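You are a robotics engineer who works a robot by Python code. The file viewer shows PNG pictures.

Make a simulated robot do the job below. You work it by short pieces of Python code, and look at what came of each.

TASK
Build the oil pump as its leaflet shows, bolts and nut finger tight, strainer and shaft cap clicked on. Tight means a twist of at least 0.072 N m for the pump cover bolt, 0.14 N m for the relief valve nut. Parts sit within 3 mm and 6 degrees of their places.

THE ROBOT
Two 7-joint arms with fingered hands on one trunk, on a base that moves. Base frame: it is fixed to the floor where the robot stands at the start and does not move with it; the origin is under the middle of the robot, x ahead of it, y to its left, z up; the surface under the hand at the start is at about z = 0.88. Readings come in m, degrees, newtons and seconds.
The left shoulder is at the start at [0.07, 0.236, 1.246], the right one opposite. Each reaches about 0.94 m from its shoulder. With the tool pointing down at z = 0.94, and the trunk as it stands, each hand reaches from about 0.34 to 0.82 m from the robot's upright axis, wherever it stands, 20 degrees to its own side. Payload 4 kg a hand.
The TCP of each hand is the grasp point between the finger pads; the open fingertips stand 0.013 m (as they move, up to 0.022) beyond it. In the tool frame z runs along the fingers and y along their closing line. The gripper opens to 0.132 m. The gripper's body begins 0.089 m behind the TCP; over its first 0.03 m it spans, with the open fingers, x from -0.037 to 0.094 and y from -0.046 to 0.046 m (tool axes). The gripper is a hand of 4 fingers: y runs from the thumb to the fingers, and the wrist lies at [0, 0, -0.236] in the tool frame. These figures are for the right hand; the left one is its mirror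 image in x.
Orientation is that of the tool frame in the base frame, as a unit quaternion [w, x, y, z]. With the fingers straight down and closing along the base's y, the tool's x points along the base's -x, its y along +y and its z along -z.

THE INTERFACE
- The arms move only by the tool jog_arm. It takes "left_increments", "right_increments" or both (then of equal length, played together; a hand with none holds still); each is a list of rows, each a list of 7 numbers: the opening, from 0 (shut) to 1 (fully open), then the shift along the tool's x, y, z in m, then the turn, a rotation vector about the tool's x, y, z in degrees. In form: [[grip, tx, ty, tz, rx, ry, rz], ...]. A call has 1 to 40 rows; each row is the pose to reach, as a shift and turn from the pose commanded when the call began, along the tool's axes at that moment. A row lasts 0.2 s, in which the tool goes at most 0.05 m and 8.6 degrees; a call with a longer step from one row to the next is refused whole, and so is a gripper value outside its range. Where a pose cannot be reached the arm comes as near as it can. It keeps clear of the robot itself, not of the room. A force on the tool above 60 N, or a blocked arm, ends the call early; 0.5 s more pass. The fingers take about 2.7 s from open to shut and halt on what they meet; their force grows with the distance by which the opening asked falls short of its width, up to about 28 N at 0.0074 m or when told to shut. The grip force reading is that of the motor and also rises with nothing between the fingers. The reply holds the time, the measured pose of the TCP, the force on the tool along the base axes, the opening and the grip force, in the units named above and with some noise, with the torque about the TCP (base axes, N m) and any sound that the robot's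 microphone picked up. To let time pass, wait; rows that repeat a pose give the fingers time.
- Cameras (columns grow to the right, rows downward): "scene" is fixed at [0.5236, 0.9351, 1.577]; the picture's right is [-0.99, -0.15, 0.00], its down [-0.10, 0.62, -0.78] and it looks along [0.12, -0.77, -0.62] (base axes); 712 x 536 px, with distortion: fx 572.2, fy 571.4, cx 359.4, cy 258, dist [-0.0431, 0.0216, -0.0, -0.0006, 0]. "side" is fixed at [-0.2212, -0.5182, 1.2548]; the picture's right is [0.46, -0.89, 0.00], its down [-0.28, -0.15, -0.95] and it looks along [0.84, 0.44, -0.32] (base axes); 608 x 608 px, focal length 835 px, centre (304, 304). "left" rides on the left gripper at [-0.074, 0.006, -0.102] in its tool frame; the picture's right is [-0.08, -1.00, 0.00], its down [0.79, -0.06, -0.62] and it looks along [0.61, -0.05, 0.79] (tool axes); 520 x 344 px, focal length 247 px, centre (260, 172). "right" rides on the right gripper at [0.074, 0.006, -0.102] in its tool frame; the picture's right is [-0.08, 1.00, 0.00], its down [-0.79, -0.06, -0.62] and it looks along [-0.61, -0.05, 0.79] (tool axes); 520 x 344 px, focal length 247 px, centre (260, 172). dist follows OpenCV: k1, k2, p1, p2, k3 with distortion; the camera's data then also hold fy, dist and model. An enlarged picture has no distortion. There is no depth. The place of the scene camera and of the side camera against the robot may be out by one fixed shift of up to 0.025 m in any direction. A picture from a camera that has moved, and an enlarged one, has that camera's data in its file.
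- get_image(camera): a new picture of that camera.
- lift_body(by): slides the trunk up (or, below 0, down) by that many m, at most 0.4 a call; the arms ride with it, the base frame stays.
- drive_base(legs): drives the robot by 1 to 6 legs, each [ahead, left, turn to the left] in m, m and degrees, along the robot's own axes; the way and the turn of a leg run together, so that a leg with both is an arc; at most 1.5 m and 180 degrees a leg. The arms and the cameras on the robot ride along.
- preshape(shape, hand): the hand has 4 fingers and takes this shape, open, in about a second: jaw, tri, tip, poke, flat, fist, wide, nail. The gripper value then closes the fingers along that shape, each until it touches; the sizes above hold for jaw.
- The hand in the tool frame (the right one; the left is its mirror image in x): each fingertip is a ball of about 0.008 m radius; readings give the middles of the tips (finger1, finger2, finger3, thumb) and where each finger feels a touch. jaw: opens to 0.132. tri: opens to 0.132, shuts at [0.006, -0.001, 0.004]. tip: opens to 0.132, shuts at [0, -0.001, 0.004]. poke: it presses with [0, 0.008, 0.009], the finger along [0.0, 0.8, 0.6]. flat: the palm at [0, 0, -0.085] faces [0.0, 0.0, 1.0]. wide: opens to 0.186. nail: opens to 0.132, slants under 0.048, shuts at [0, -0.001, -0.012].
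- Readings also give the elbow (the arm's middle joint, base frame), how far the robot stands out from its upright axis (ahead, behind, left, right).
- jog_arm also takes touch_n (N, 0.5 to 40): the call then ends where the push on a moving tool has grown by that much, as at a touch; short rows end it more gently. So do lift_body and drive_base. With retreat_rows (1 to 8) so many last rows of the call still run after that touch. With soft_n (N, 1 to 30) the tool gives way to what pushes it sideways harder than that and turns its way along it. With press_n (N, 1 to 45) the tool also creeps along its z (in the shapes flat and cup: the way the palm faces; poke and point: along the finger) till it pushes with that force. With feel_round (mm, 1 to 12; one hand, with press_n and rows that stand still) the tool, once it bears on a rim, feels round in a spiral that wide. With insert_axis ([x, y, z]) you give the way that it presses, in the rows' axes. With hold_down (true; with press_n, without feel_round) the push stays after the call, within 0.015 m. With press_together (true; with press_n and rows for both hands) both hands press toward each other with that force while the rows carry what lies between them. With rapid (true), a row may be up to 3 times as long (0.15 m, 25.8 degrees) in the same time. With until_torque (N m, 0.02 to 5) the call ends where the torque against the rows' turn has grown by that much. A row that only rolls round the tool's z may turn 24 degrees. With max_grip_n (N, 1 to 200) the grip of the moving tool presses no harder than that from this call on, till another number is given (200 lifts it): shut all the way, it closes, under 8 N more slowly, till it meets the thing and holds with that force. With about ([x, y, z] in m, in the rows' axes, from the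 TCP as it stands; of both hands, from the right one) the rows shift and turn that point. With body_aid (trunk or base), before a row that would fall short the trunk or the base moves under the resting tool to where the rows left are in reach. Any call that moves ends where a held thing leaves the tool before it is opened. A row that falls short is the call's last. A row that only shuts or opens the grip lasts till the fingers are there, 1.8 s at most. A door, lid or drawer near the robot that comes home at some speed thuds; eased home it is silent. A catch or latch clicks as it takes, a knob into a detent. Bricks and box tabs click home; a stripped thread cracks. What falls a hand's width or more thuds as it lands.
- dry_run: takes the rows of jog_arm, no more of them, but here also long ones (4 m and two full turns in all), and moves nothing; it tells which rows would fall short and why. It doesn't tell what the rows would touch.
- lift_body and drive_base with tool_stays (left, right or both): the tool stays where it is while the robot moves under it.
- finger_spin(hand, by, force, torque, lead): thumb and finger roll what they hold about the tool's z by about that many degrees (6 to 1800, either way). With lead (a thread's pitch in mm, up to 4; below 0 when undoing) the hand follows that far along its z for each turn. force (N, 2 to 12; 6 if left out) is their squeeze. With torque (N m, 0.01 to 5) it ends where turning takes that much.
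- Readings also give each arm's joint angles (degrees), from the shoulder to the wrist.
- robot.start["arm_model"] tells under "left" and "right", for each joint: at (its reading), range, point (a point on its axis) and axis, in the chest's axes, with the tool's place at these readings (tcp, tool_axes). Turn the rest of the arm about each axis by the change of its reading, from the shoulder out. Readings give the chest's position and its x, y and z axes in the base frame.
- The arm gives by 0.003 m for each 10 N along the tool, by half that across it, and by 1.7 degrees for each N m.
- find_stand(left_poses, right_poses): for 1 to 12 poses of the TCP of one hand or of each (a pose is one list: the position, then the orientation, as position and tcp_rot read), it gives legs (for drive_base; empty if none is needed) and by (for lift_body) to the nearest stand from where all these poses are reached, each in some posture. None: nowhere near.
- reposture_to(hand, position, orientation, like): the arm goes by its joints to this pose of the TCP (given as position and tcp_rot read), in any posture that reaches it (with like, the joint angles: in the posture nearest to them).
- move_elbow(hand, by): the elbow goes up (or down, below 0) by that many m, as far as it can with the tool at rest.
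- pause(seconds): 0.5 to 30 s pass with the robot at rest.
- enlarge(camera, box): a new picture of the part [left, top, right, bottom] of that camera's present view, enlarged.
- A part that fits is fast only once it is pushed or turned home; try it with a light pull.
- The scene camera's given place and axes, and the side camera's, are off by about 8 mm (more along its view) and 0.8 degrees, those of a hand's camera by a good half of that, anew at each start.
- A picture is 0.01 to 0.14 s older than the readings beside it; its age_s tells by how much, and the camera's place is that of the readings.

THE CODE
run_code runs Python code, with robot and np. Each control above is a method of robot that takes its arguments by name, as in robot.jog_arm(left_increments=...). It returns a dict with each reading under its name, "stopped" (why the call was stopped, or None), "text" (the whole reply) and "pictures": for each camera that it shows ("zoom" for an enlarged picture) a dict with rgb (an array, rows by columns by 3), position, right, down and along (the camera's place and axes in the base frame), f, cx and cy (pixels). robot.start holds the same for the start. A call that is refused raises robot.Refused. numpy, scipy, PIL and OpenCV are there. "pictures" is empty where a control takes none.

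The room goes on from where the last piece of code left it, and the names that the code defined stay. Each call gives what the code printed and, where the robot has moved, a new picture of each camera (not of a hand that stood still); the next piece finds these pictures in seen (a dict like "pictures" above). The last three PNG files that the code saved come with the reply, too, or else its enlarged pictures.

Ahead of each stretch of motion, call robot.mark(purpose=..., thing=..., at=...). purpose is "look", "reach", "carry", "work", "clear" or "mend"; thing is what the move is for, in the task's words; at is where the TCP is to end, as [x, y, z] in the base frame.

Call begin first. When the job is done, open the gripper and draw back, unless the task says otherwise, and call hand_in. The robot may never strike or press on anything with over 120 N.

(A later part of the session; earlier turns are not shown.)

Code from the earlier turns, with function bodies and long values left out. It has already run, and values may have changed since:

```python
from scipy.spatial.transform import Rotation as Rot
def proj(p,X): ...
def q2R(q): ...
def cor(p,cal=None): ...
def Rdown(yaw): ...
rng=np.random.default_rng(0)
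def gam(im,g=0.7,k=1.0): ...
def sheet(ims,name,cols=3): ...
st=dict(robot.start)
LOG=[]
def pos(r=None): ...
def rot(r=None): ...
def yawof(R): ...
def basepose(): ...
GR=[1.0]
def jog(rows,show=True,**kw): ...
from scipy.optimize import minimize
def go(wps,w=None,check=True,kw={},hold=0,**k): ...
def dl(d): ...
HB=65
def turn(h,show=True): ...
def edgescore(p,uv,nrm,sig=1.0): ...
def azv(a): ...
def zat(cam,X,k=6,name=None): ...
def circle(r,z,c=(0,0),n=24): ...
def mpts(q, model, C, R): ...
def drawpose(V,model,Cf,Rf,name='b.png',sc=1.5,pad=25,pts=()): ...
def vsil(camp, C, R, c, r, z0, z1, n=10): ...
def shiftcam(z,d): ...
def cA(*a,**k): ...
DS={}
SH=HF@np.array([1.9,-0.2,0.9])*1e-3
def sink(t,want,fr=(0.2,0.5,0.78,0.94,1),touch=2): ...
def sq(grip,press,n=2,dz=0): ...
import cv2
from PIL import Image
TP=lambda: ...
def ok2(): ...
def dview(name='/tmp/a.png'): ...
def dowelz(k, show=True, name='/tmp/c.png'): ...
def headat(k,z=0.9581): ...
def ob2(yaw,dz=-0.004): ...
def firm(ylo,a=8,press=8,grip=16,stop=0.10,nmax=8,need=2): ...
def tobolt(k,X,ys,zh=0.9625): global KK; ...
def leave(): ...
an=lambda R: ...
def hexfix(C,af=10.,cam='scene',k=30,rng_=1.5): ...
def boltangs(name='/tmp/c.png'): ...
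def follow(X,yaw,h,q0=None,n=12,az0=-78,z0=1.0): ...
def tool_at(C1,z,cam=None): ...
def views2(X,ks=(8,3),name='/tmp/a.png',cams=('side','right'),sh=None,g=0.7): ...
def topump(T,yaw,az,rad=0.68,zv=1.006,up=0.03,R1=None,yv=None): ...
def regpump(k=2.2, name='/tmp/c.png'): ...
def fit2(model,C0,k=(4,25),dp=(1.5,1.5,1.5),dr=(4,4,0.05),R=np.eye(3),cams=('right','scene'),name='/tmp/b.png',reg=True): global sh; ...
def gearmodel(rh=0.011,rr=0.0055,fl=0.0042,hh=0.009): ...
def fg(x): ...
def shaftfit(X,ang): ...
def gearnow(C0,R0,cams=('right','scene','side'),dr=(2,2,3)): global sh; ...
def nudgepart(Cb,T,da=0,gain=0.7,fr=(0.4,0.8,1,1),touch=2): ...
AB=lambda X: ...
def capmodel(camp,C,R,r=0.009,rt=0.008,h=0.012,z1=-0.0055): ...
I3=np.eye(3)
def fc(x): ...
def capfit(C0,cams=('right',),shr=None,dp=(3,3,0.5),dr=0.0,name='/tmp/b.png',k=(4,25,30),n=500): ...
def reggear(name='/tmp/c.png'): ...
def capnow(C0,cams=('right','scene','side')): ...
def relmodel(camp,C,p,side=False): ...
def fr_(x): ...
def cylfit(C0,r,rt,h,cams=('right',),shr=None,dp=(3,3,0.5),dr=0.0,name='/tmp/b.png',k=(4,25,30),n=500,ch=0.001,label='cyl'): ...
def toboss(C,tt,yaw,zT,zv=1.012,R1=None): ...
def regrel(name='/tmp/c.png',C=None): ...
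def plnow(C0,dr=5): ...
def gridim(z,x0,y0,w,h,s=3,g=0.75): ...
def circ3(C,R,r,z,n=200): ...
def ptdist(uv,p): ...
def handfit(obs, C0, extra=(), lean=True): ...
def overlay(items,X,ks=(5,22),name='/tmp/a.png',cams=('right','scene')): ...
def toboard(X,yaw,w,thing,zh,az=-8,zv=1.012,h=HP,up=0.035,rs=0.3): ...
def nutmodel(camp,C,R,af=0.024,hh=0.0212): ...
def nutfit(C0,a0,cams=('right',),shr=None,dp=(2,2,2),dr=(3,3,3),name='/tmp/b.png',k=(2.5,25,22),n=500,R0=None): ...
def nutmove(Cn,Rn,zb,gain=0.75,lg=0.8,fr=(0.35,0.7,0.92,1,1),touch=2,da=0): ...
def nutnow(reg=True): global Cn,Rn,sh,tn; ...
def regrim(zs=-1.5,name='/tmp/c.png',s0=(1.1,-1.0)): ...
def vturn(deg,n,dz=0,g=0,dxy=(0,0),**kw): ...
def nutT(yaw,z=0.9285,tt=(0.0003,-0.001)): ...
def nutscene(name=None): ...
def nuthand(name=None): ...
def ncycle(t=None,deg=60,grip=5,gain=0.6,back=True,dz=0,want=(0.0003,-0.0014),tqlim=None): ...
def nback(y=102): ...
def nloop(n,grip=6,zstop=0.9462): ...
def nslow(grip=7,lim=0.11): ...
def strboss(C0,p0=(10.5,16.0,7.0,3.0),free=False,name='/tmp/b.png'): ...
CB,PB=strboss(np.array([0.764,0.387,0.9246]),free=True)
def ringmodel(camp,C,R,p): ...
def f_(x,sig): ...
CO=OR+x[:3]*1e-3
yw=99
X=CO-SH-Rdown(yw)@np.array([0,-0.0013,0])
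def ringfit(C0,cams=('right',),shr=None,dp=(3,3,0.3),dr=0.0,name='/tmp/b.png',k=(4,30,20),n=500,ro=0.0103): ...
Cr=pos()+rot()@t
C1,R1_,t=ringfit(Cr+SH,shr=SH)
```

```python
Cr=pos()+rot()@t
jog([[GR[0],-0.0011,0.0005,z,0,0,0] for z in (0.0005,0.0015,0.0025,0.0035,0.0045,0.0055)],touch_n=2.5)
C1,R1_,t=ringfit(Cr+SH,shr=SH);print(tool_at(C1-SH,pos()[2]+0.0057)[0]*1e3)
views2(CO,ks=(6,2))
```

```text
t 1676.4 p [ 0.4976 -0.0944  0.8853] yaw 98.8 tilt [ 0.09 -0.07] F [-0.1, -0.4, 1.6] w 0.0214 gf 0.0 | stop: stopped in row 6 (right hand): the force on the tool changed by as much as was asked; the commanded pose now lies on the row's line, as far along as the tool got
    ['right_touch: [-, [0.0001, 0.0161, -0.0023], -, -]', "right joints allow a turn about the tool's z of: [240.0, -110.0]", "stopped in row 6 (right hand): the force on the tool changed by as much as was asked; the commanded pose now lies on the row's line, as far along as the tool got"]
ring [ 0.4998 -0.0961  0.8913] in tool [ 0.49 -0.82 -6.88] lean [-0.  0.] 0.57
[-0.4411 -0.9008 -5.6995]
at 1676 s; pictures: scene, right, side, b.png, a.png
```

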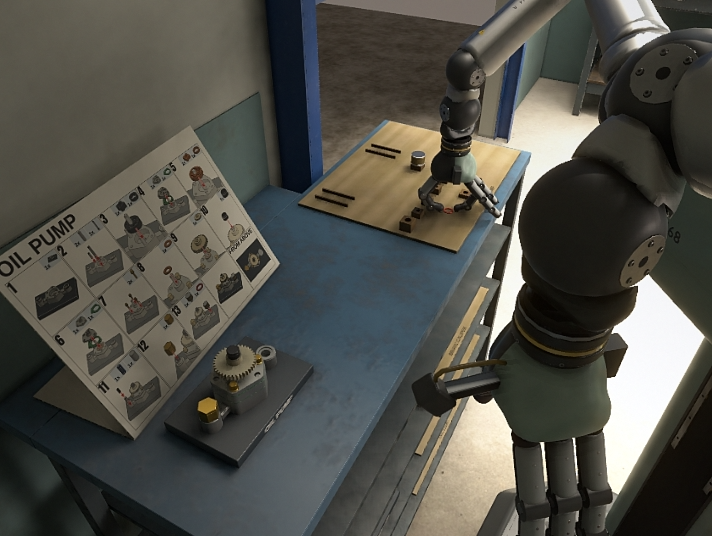

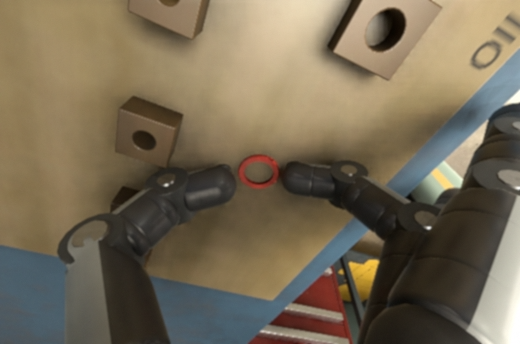

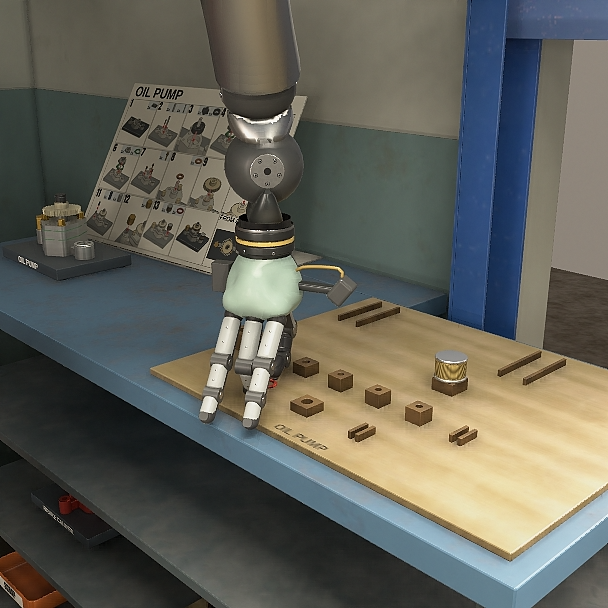

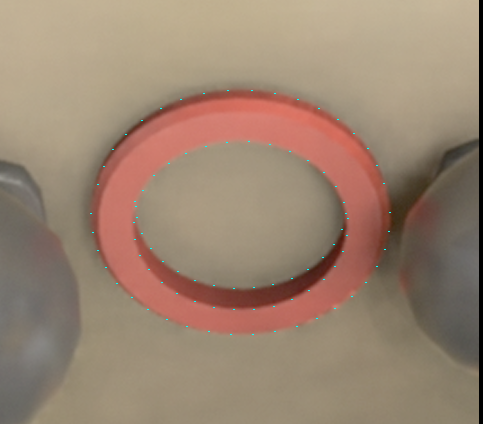

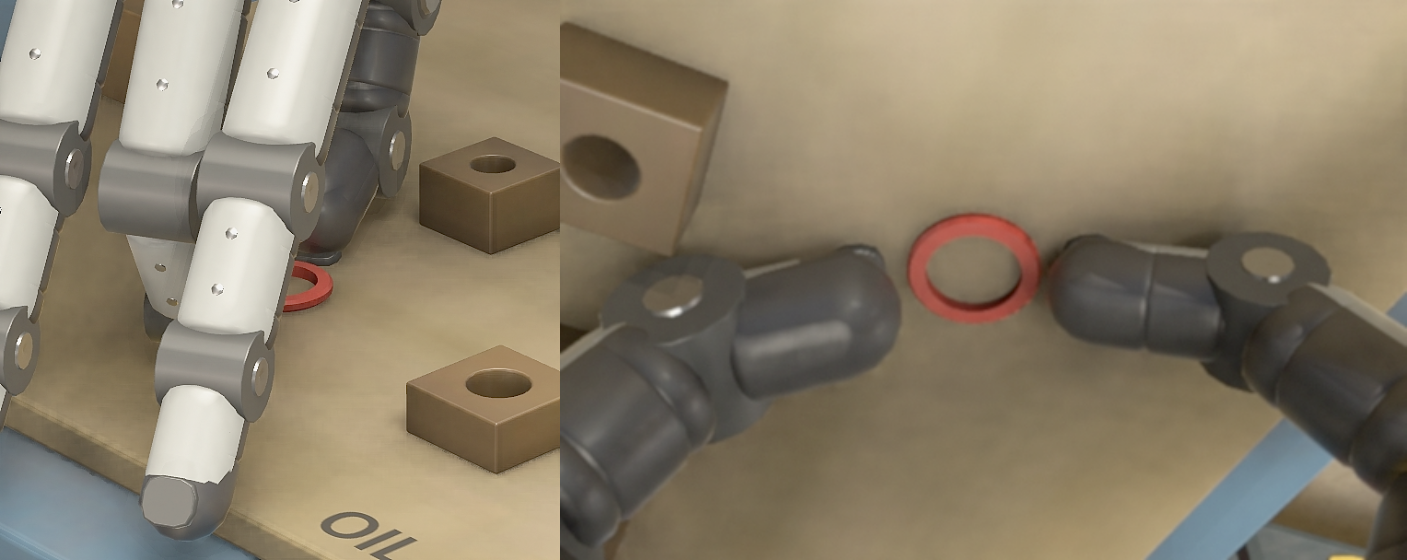

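```python
sq(3.5,3,n=1)
if 0.009<st['right_grip_width']<0.016:
    robot.mark(purpose='carry',thing='O-ring',at=[float(CB[0]),float(CB[1]),0.922])
    jog([[0,0,0,-z,0,0,0] for z in (0.003,0.009,0.017,0.025,0.031)])
C1,R1_,t=ringfit(pos()+rot()@np.array([0,-0.0013,-0.0057])+SH,shr=SH,cams=('right',),dp=(3,3,1),dr=12)
views2(C1,ks=(8,3),cams=('scene','right'))
```

```text
t 1677.5 p [ 0.4976 -0.0945  0.8849] yaw 98.8 tilt [ 0.09 -0.07] F [-1.5, 0.0, 1.7] w 0.015 gf 3.7 | stop: None
    ['right_touch: [-, [-0.0003, 0.0104, -0.0037], -, [0.0002, -0.0138, -0.0048]]', "right joints allow a turn about the tool's z of: [240.0, -110.0]"]
rose -0.4 [-0.03, -0.06, -0.01] [[-0.4, 14.7, -11.0], [-0.8, -16.4, -13.2]]
t 1679.0 p [ 0.4979 -0.0948  0.9153] yaw 98.8 tilt [ 0.01 -0.16] F [-0.3, 0.7, -0.4] w 0.0141 gf 3.9 | stop: None
    ['right_touch: [-, [0.0002, 0.0091, -0.0052], -, [0.0013, -0.011, -0.0048]]', "right joints allow a turn about the tool's z of: [240.0, -110.0]"]
ring [ 0.5011 -0.0962  0.921 ] in tool [ 0.34 -1.79 -6.55] lean [ 2.6 -0.7] 0.5
at 1679 s; pictures: scene, right, side, b.png, a.png
```

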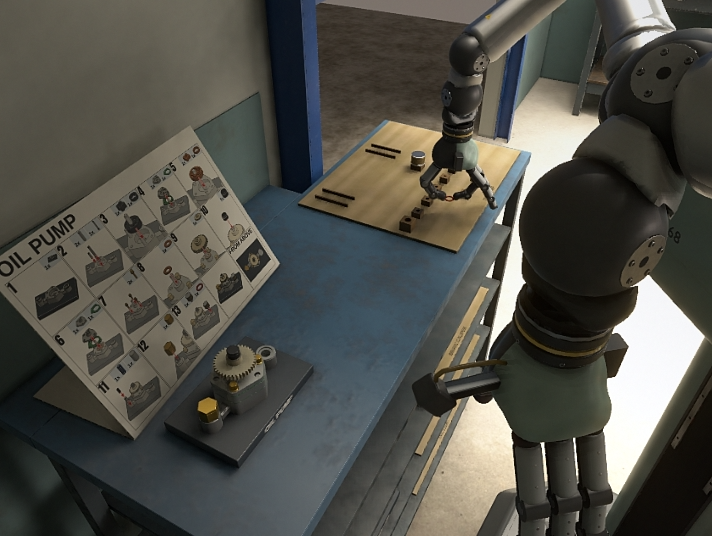

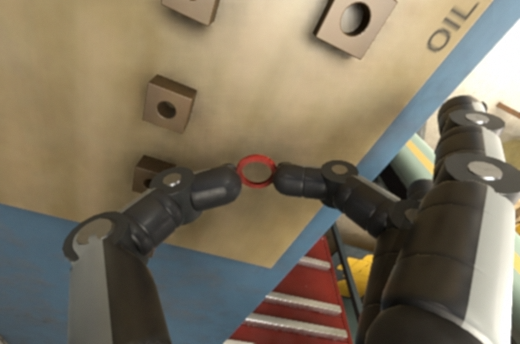

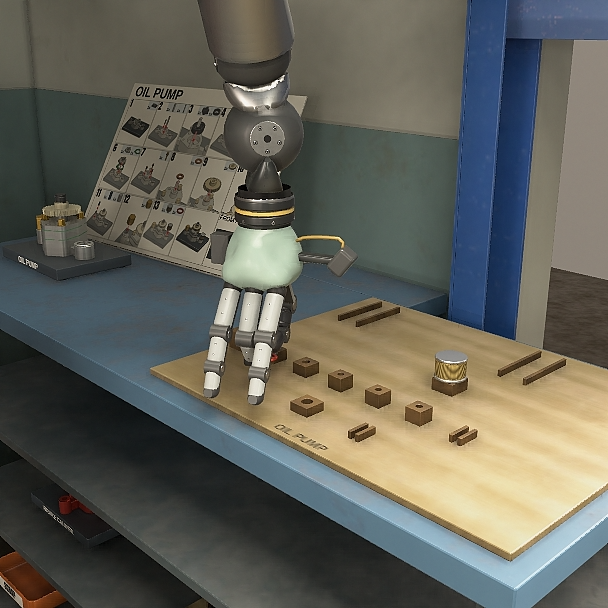

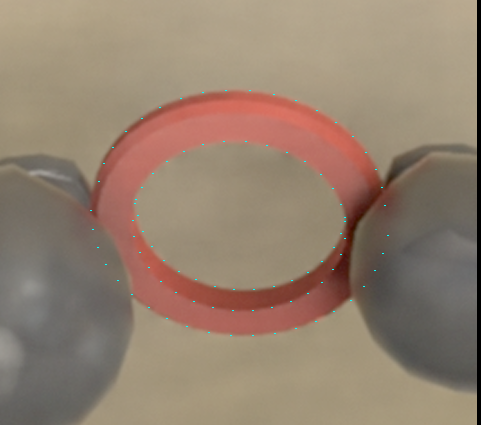

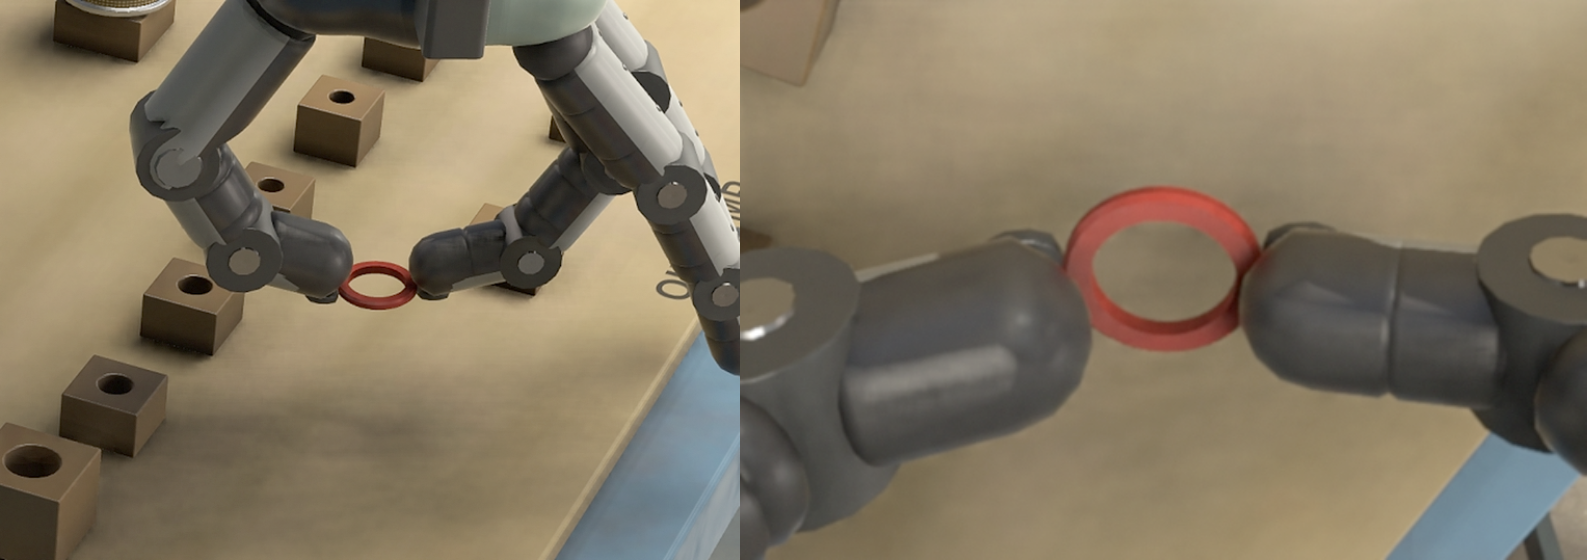

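```python
tr=np.array([0.0003,-0.0018,-0.0063])
b=basepose();p0=pos();via=np.r_[b[:2]+azv(-47)[:2]*0.655,0.972];yw=70
go([p0+[0,0,0.03],via],yaw=yw-(HB-b[2]),R1=Rdown(yw-(HB-b[2])),rspan=(0.15,1),acc=0.008,rnd=0.025)
turn(HB);print(basepose())
SHB=np.array([0.002,-0.0007,-0.0014])
toboss(CB,tr,yw,0.935,zv=0.962)
def regstr(name='/tmp/c.png',zs=None,arc=None):
    z=zat('right',CB-SHB,3.5);q=cor(z);cp=np.array(q['position']);d=cp[:2]-CB[:2];a0=np.degrees(np.arctan2(d[1],d[0]))
    def arcm(r,zz,half,n): aa=np.linspace(a0-half,a0+half,n);return (np.array([azv(a)*r+[0,0,zz] for a in aa]),np.array([azv(a+90) for a in aa]),'all')
    hf=arc or 100
    M=[arcm(PB[0]*1e-3,0,hf,24),arcm(0.0144,0,min(hf,80),24),arcm(0.015,-0.0025,min(hf,70),16)]+vsil(cp,CB-SHB,I3,(0,0),0.015,-0.018,-0.005,6)
    f=lambda x,sig:-edgescore(z,*mpts(q,M,CB-np.r_[x,SHB[2]*1e3 if zs is None else zs]*1e-3,I3),sig).mean()
    g=np.arange(-4,4.1,0.4);c=min(([SHB[0]*1e3+i,SHB[1]*1e3+j] for i in g for j in g),key=lambda x:f(np.array(x),2.0))
    o=minimize(f,np.array(c,float),args=(1.0,),method='Nelder-Mead',options=dict(initial_simplex=np.array(c)+np.vstack([np.zeros(2),0.3*np.eye(2)]),xatol=0.01))
    s_=np.r_[o.x,SHB[2]*1e3 if zs is None else zs]*1e-3;drawpose({'right':z},M,CB-s_,I3,name,1.8,70);print('shift',(s_*1e3).round(2),round(-o.fun,3));return s_
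sh=regstr()
C1,R1_,t=ringfit(pos()+rot()@tr+sh,shr=sh,cams=('right','side'),dp=(3,3,1.5),dr=8,k=(4,30,25))
print((C1-CB)*1e3)
```

```text
t 1682.3 p [ 0.5401 -0.138   0.9719] yaw 25.4 tilt [0.04 0.36] F [-0.2, 0.1, -0.2] w 0.0141 gf 3.3 | stop: None
    ['right_touch: [-, [0.0005, 0.0088, -0.0038], -, [0.001, -0.0109, -0.0035]]', "right joints allow a turn about the tool's z of: [170.0, -180.0]"]
t 1684.9 p [0.7461 0.3266 0.9721] yaw 70.7 tilt [-0.39  0.15] F [-0.6, 0.2, 0.3] w 0.0141 gf 3.4 | stop: None
    ['right_touch: [-, [0.0002, 0.0096, -0.0047], -, [0.001, -0.0106, -0.0044]]']
[ 0.0876  0.3423 66.    ]
t 1687.1 p [0.7577 0.3894 0.9331] yaw 69.8 tilt [-0.04  0.25] F [-0.6, 0.3, 0.6] w 0.0143 gf 4.0 | stop: None
    ['right_touch: [-, [-0.001, 0.0089, -0.0053], -, [0.0016, -0.011, -0.0039]]', "right joints allow a turn about the tool's z of: [160.0, -190.0]"]
shift [ 2.27 -0.01 -1.4 ] 0.359
ring [0.7618 0.3897 0.9369] in tool [-0.98 -1.62 -5.2 ] lean [-0.7 -2.6] 0.94
[-0.2586  2.7234 12.546 ]
at 1687 s; pictures: scene, right, left, side, c.png, b.png
```

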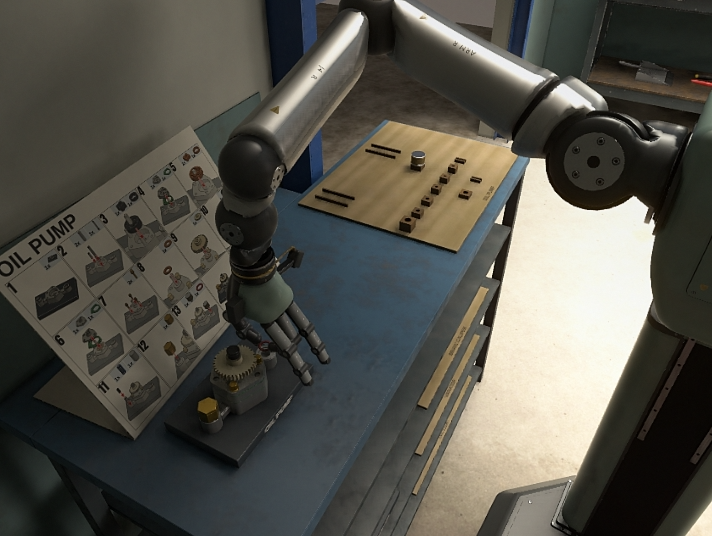

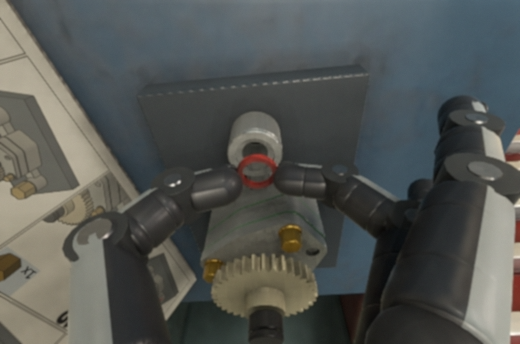

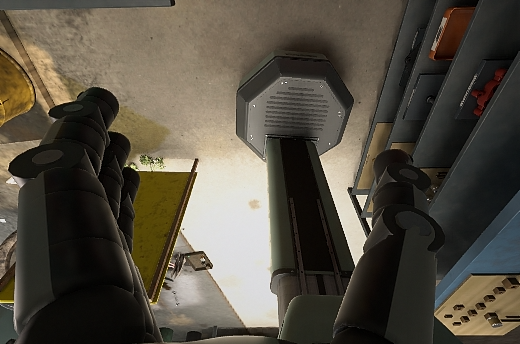

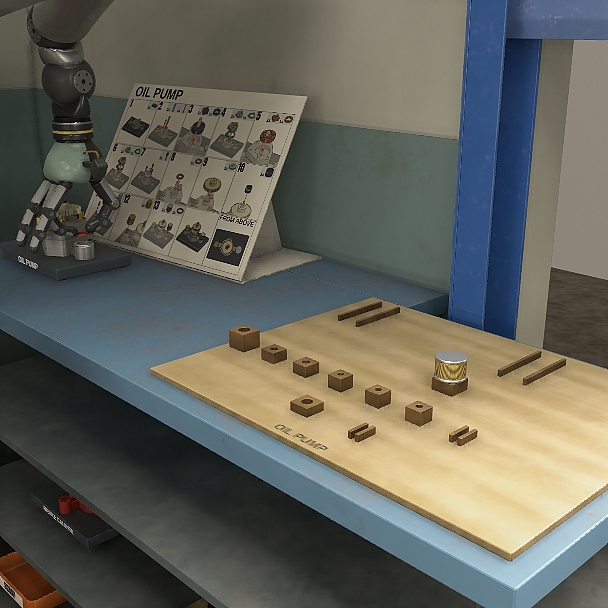

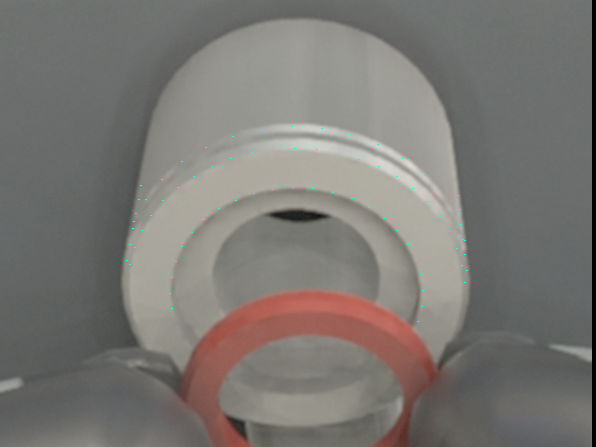

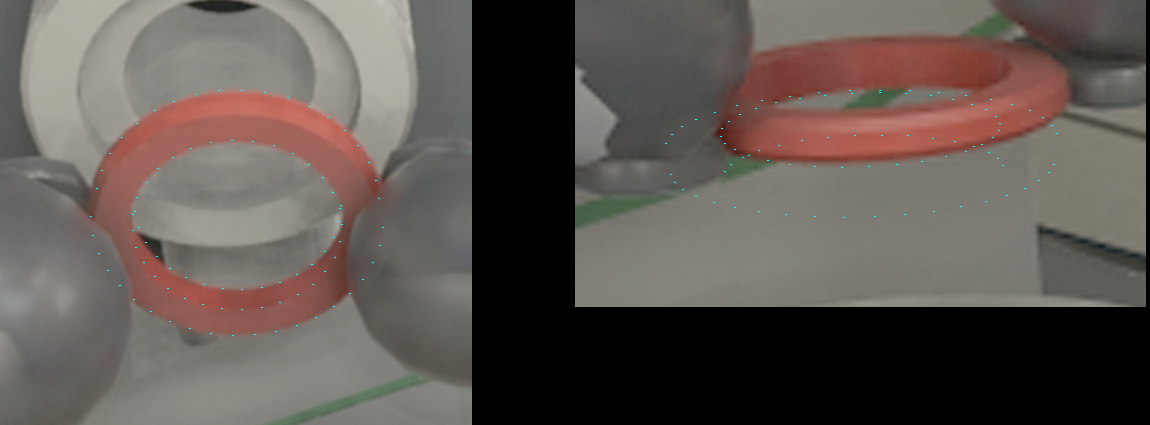

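```python
C1,R1_,t=ringfit(C1+[0,-0.001,0.0025],shr=sh,cams=('right','side'),dp=(2.5,2.5,2),dr=8,k=(4,30,25),n=1500)
print((C1-CB)*1e3)
# side camera alone, for the sideways offset and height against the boss
z=shiftcam(zat('side',CB+[0,0,0.007],22),DS['side']);q=cor(z);im=cv2.resize(gam(z['rgb'],0.7),None,fx=1.6,fy=1.6,interpolation=cv2.INTER_CUBIC)
for Pn in (circ3(CB,I3,0.0108,0,40),circ3(C1,R1_,0.00735,0,30),circ3(C1,R1_,0.0103,-0.0012,30)):
    for u,v in proj(q,Pn)*1.6-0.5: cv2.circle(im,(int(round(u)),int(round(v))),1,(0,255,255),-1)
Image.fromarray(im).save('/tmp/a.png')
```

```text
ring [0.7607 0.3875 0.9402] in tool [ 1.5  -1.36 -8.54] lean [-1.   0.6] 1.02
[-1.353   0.4692 15.8735]
at 1687 s; pictures: b.png, a.png
```

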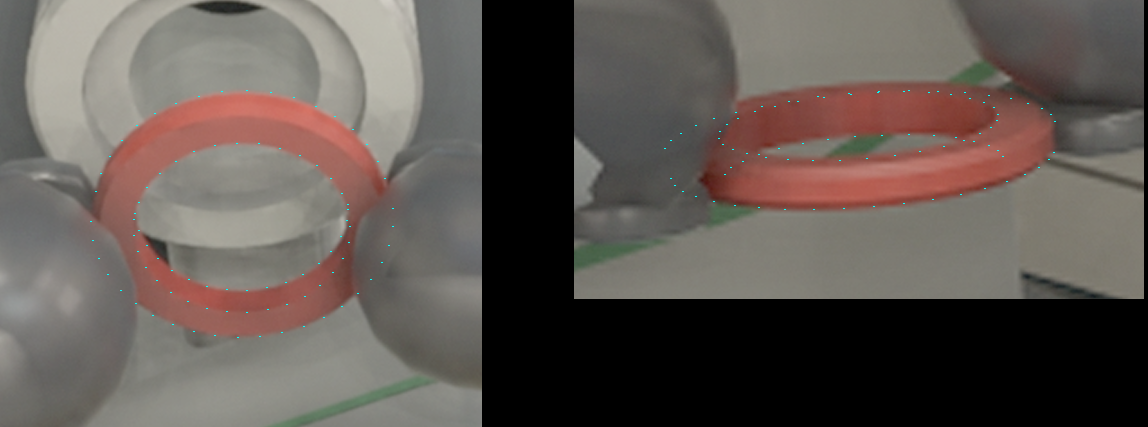

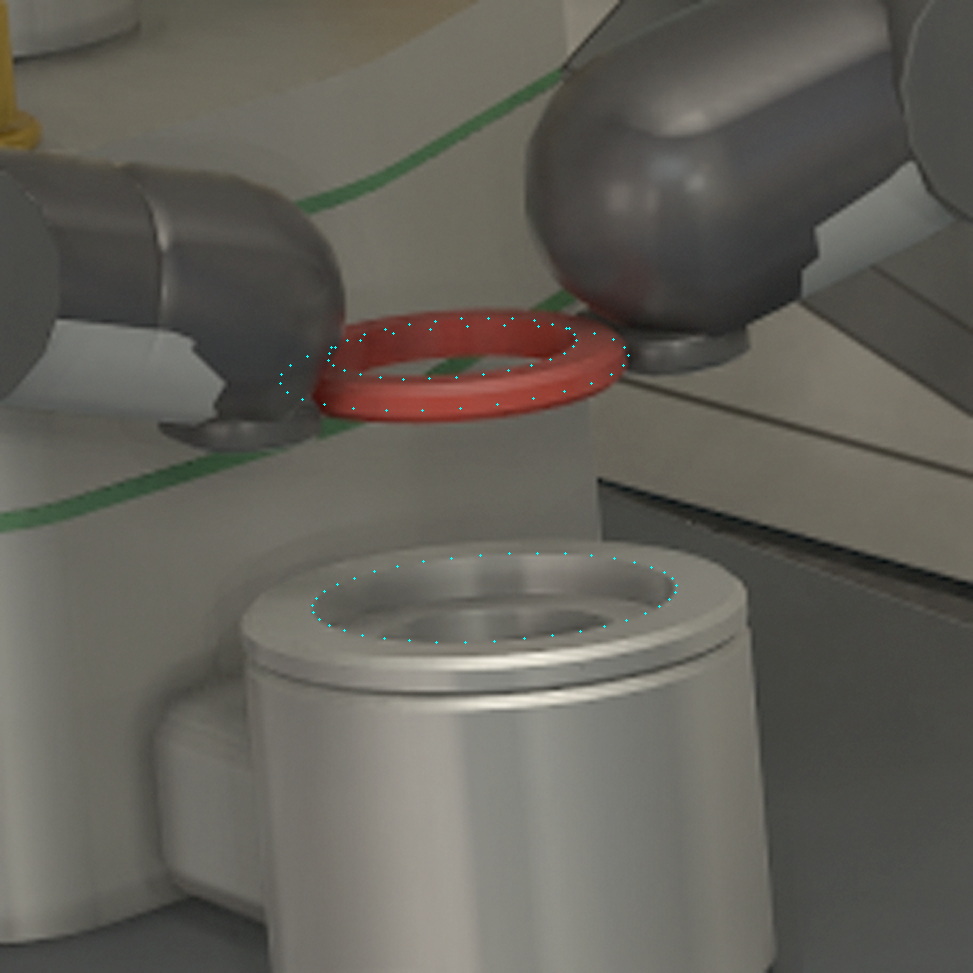

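```python
def ringmove(C1,h,gain=0.7,fr=(0.35,0.7,0.92,1,1),touch=2):
    d=CB+[0,0,h]-C1;d[:2]*=gain;print('move',(d*1e3).round(2))
    return jog([[GR[0]]+dl(np.r_[d[:2]*min(1,f*1.6),d[2]*f])+[0,0,0] for f in fr],touch_n=touch)
def ringnow(arc=70):
    global sh,C1,R1_,t
    sh=regstr(zs=0.3,arc=arc)
    C1,R1_,t=ringfit(pos()+rot()@tr+sh,shr=sh,cams=('right','side'),dp=(2.5,2.5,2.5),dr=5,k=(4,30,25),n=1500);print('off',((C1-CB)*1e3).round(2))
    z=shiftcam(zat('side',CB+[0,0,0.004],26),DS['side']);Image.fromarray(cv2.resize(gam(z['rgb'],0.7),None,fx=1.4,fy=1.4,interpolation=cv2.INTER_CUBIC)).save('/tmp/a.png')
ringmove(C1,0.0058,gain=0.65)
ringnow()
```

```text
move [  0.88  -0.31 -10.07]
t 1688.3 p [0.7583 0.3882 0.9245] yaw 69.9 tilt [-0.04  0.25] F [0.2, 0.0, 0.3] w 0.0143 gf 3.5 | stop: None
    ['right_touch: [-, [-0.0014, 0.0088, -0.0049], -, [0.0013, -0.0109, -0.0035]]', "right joints allow a turn about the tool's z of: [160.0, -190.0]"]
shift [ 2.1 -0.9  0.3] 0.327
ring [0.7619 0.3869 0.9312] in tool [-0.18 -1.52 -6.41] lean [-2.1 -1.6] 1.04
off [-0.19 -0.1   6.85]
at 1688 s; pictures: scene, right, side, c.png, b.png, a.png
```

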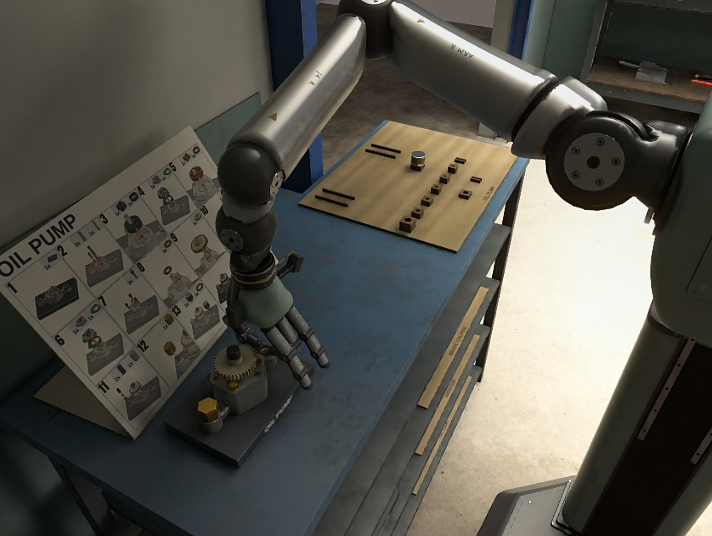

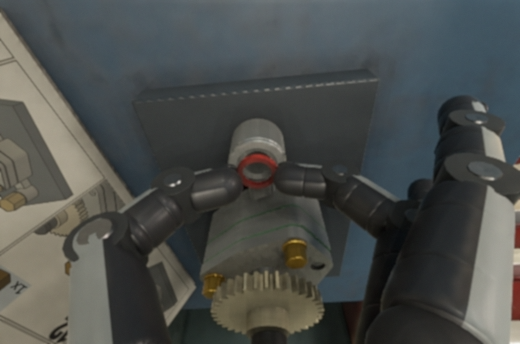

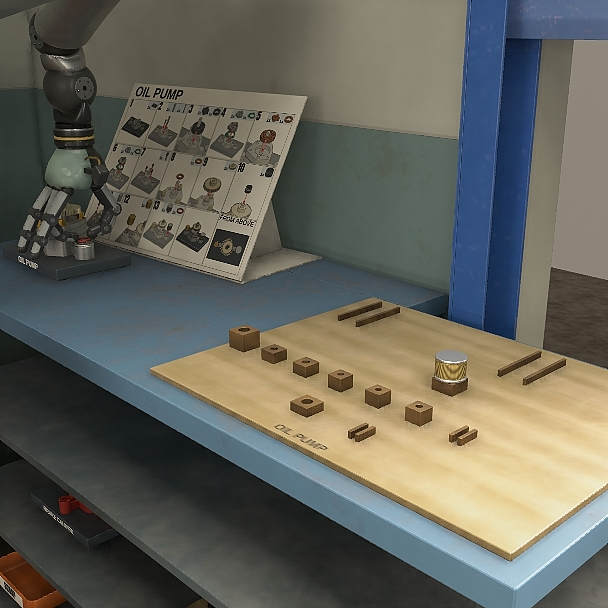

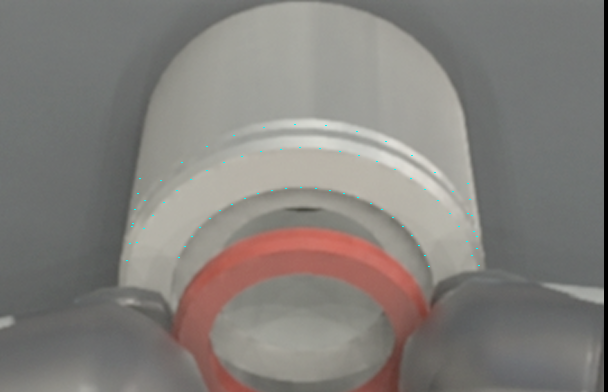

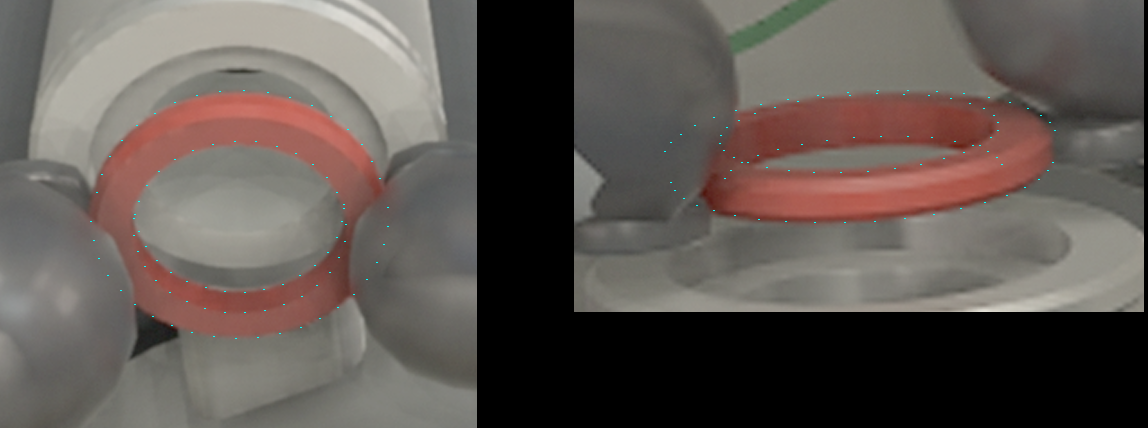

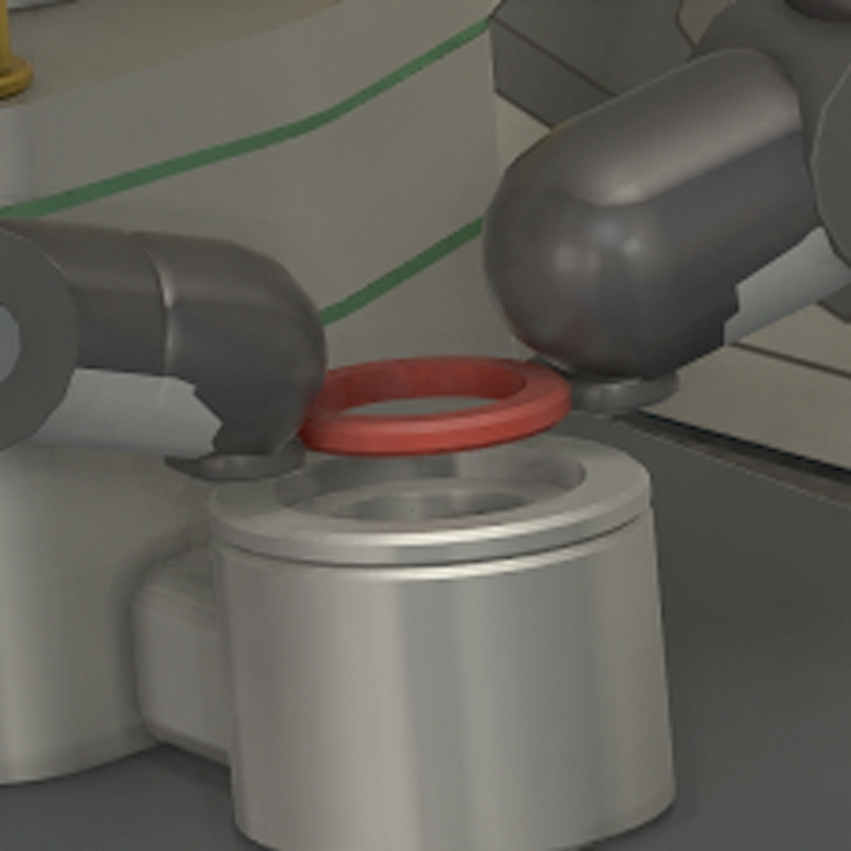

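```python
jog([[0,0,0,z,0,0,0] for z in (0.0008,0.0016,0.0024,0.0032,0.004,0.0046)],touch_n=1.8)
ringnow(60)
```

```text
t 1690.4 p [0.7601 0.3878 0.9203] yaw 69.9 tilt [-0.04  0.25] F [-0.1, -0.4, 0.5] w 0.0135 gf 3.5 | stop: stopped in row 6 (right hand): the force on the tool changed by as much as was asked; the commanded pose now lies on the row's line, as far along as the tool got
    ['right_touch: [-, [-0.0011, 0.0075, -0.0036], -, [-0.001, -0.0113, -0.003]]', "right joints allow a turn about the tool's z of: [160.0, -190.0]", "stopped in row 6 (right hand): the force on the tool changed by as much as was asked; the commanded pose now lies on the row's line, as far along as the tool got"]
shift [ 0.78 -0.09  0.3 ] 0.383
ring [0.7628 0.3874 0.9252] in tool [-0.45 -1.92 -4.56] lean [ 3.  -3.6] 0.91
off [0.76 0.44 0.8 ]
at 1690 s; pictures: scene, right, side, c.png, b.png, a.png
```

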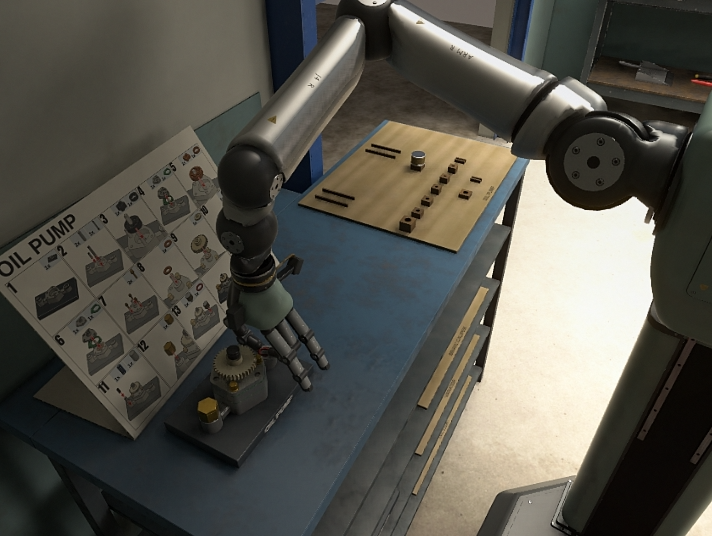

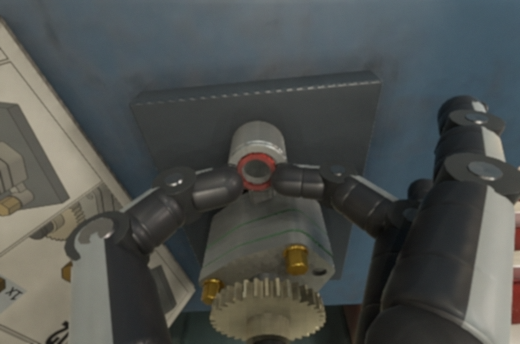

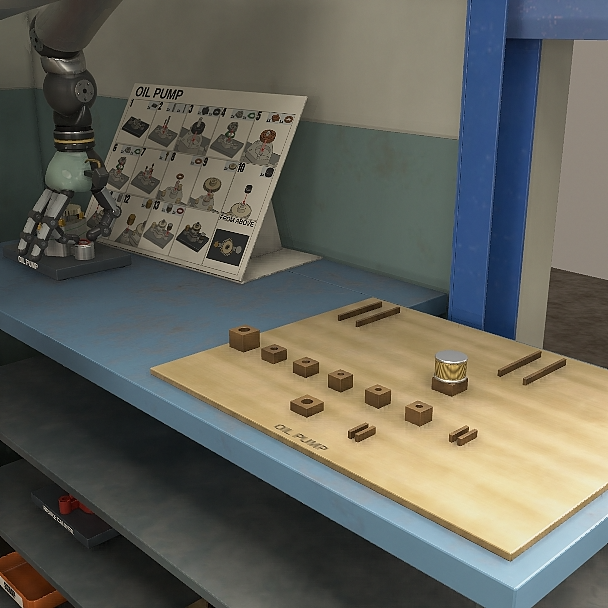

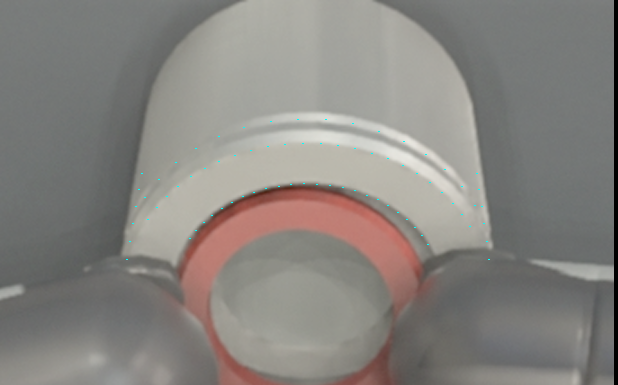

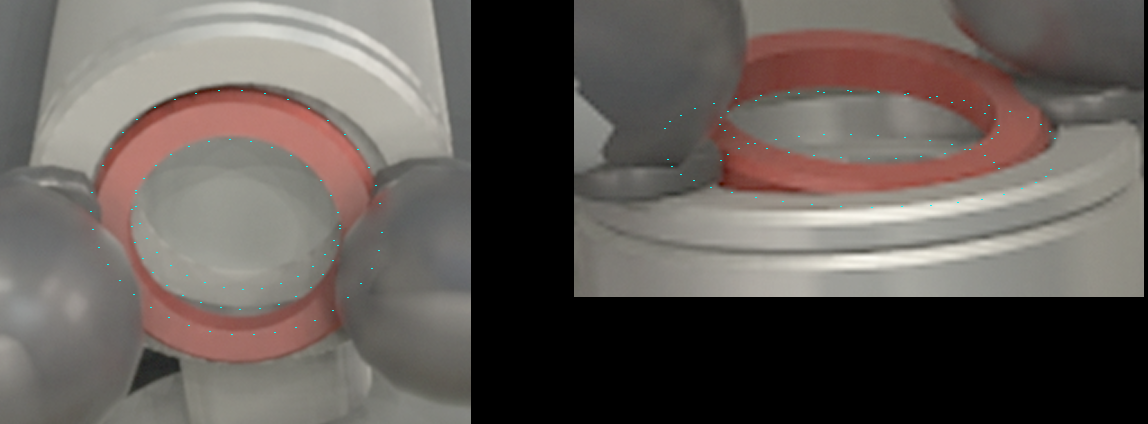

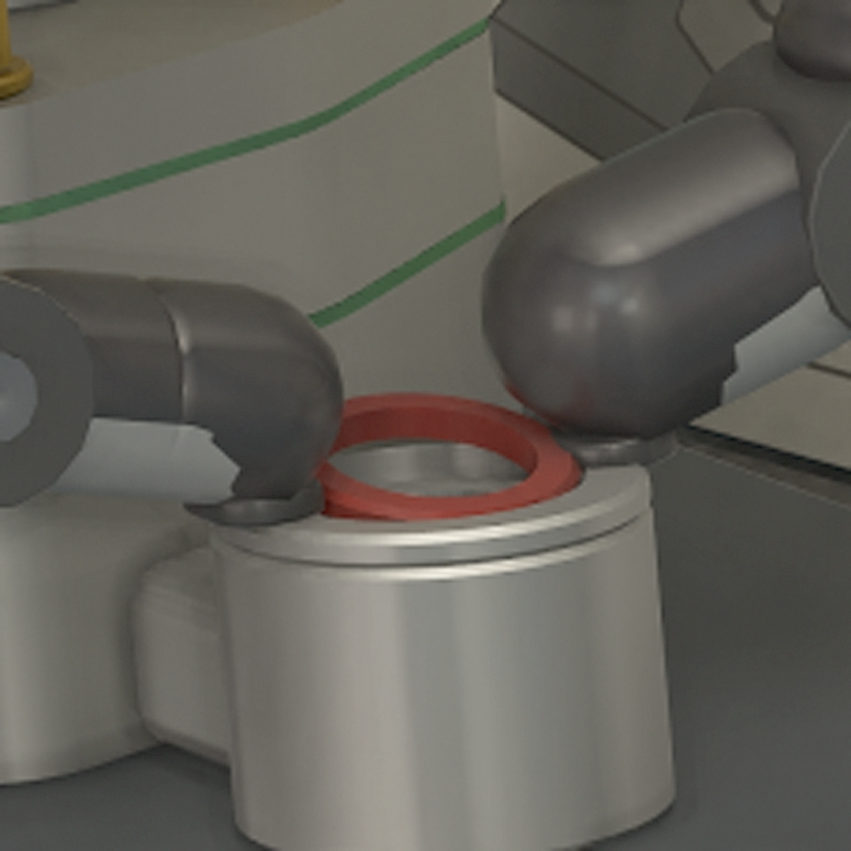

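```python
robot.mark(purpose='clear',thing='O-ring',at=[float(v) for v in pos()+[0,0,0.012]])
g=0.021/0.132
jog([[0.017/0.132,0,0,0,0,0,0],[g,0,0,-0.0005,0,0,0],[g,0,0,-0.003,0,0,0],[g,0,0,-0.008,0,0,0]])
z=shiftcam(zat('side',CB+[0,0,0.004],26),DS['side']);a=cv2.resize(gam(z['rgb'],0.7),(700,700),interpolation=cv2.INTER_CUBIC)
b=gam(zat('right',CB-sh,4)['rgb'],0.7);b=cv2.resize(b,None,fx=700/b.shape[0],fy=700/b.shape[0]);Image.fromarray(np.hstack([a,b])).save('/tmp/a.png')
```

```text
t 1692.2 p [0.7595 0.3888 0.9294] yaw 69.9 tilt [-0.04  0.25] F [-0.8, 1.0, 0.0] w 0.0212 gf 0.1 | stop: None
    ["right joints allow a turn about the tool's z of: [160.0, -190.0]"]
at 1692 s; pictures: scene, right, side, a.png
```

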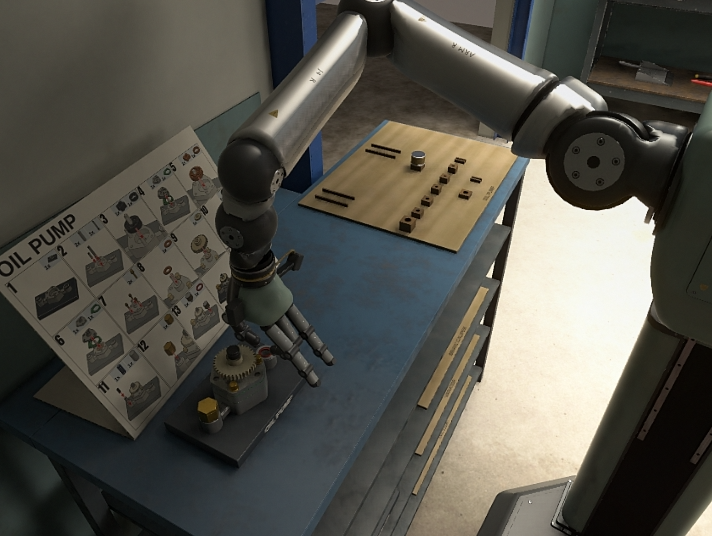

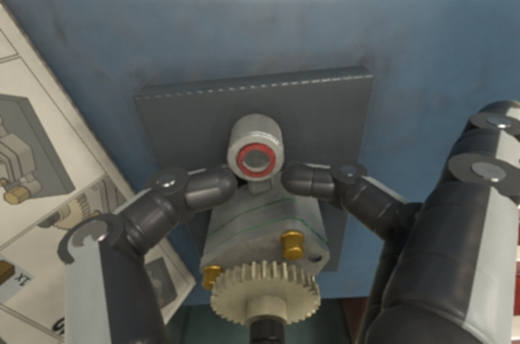

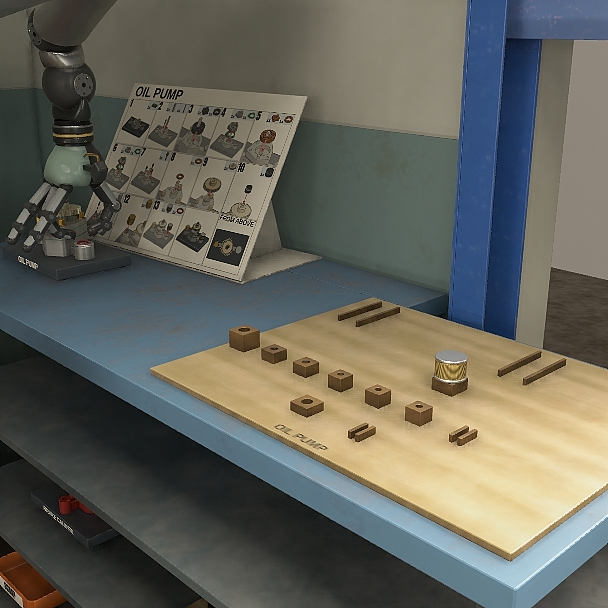

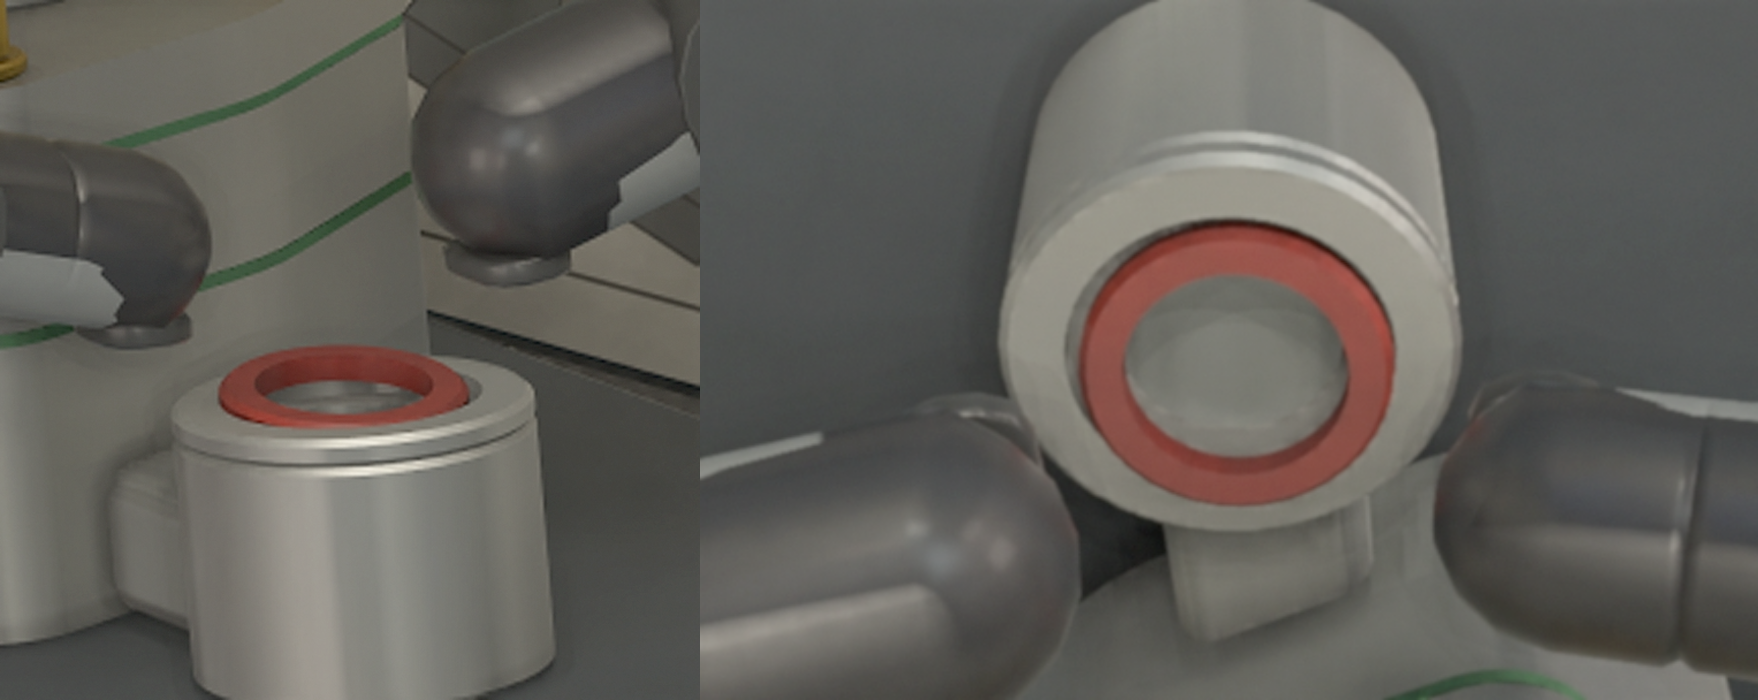

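```python
sh=regstr(zs=0.3,arc=110)
C1,R1_,t=ringfit(CB+[0,0.0005,0.0012],shr=sh,cams=('right','side','scene'),dp=(1.5,1.5,1),dr=10,k=(4,30,25),n=2500);print('off',((C1-CB)*1e3).round(2))
Cb=C1-R1_[:,2]*0.0024;print('bottom centre off',((Cb-CB)*1e3).round(2),'high side az',np.degrees(np.arctan2(-R1_[1,2],-R1_[0,2])))
```

```text
shift [ 0.47 -0.84  0.3 ] 0.365
ring [0.762  0.3877 0.9255] in tool [-0.47 -1.99  4.18] lean [-2.3 -7.1] 1.69
off [-0.09  0.73  1.16]
bottom centre off [ 0.01  1.02 -1.22] high side az 72.06141027596252
at 1692 s; pictures: c.png, b.png
```

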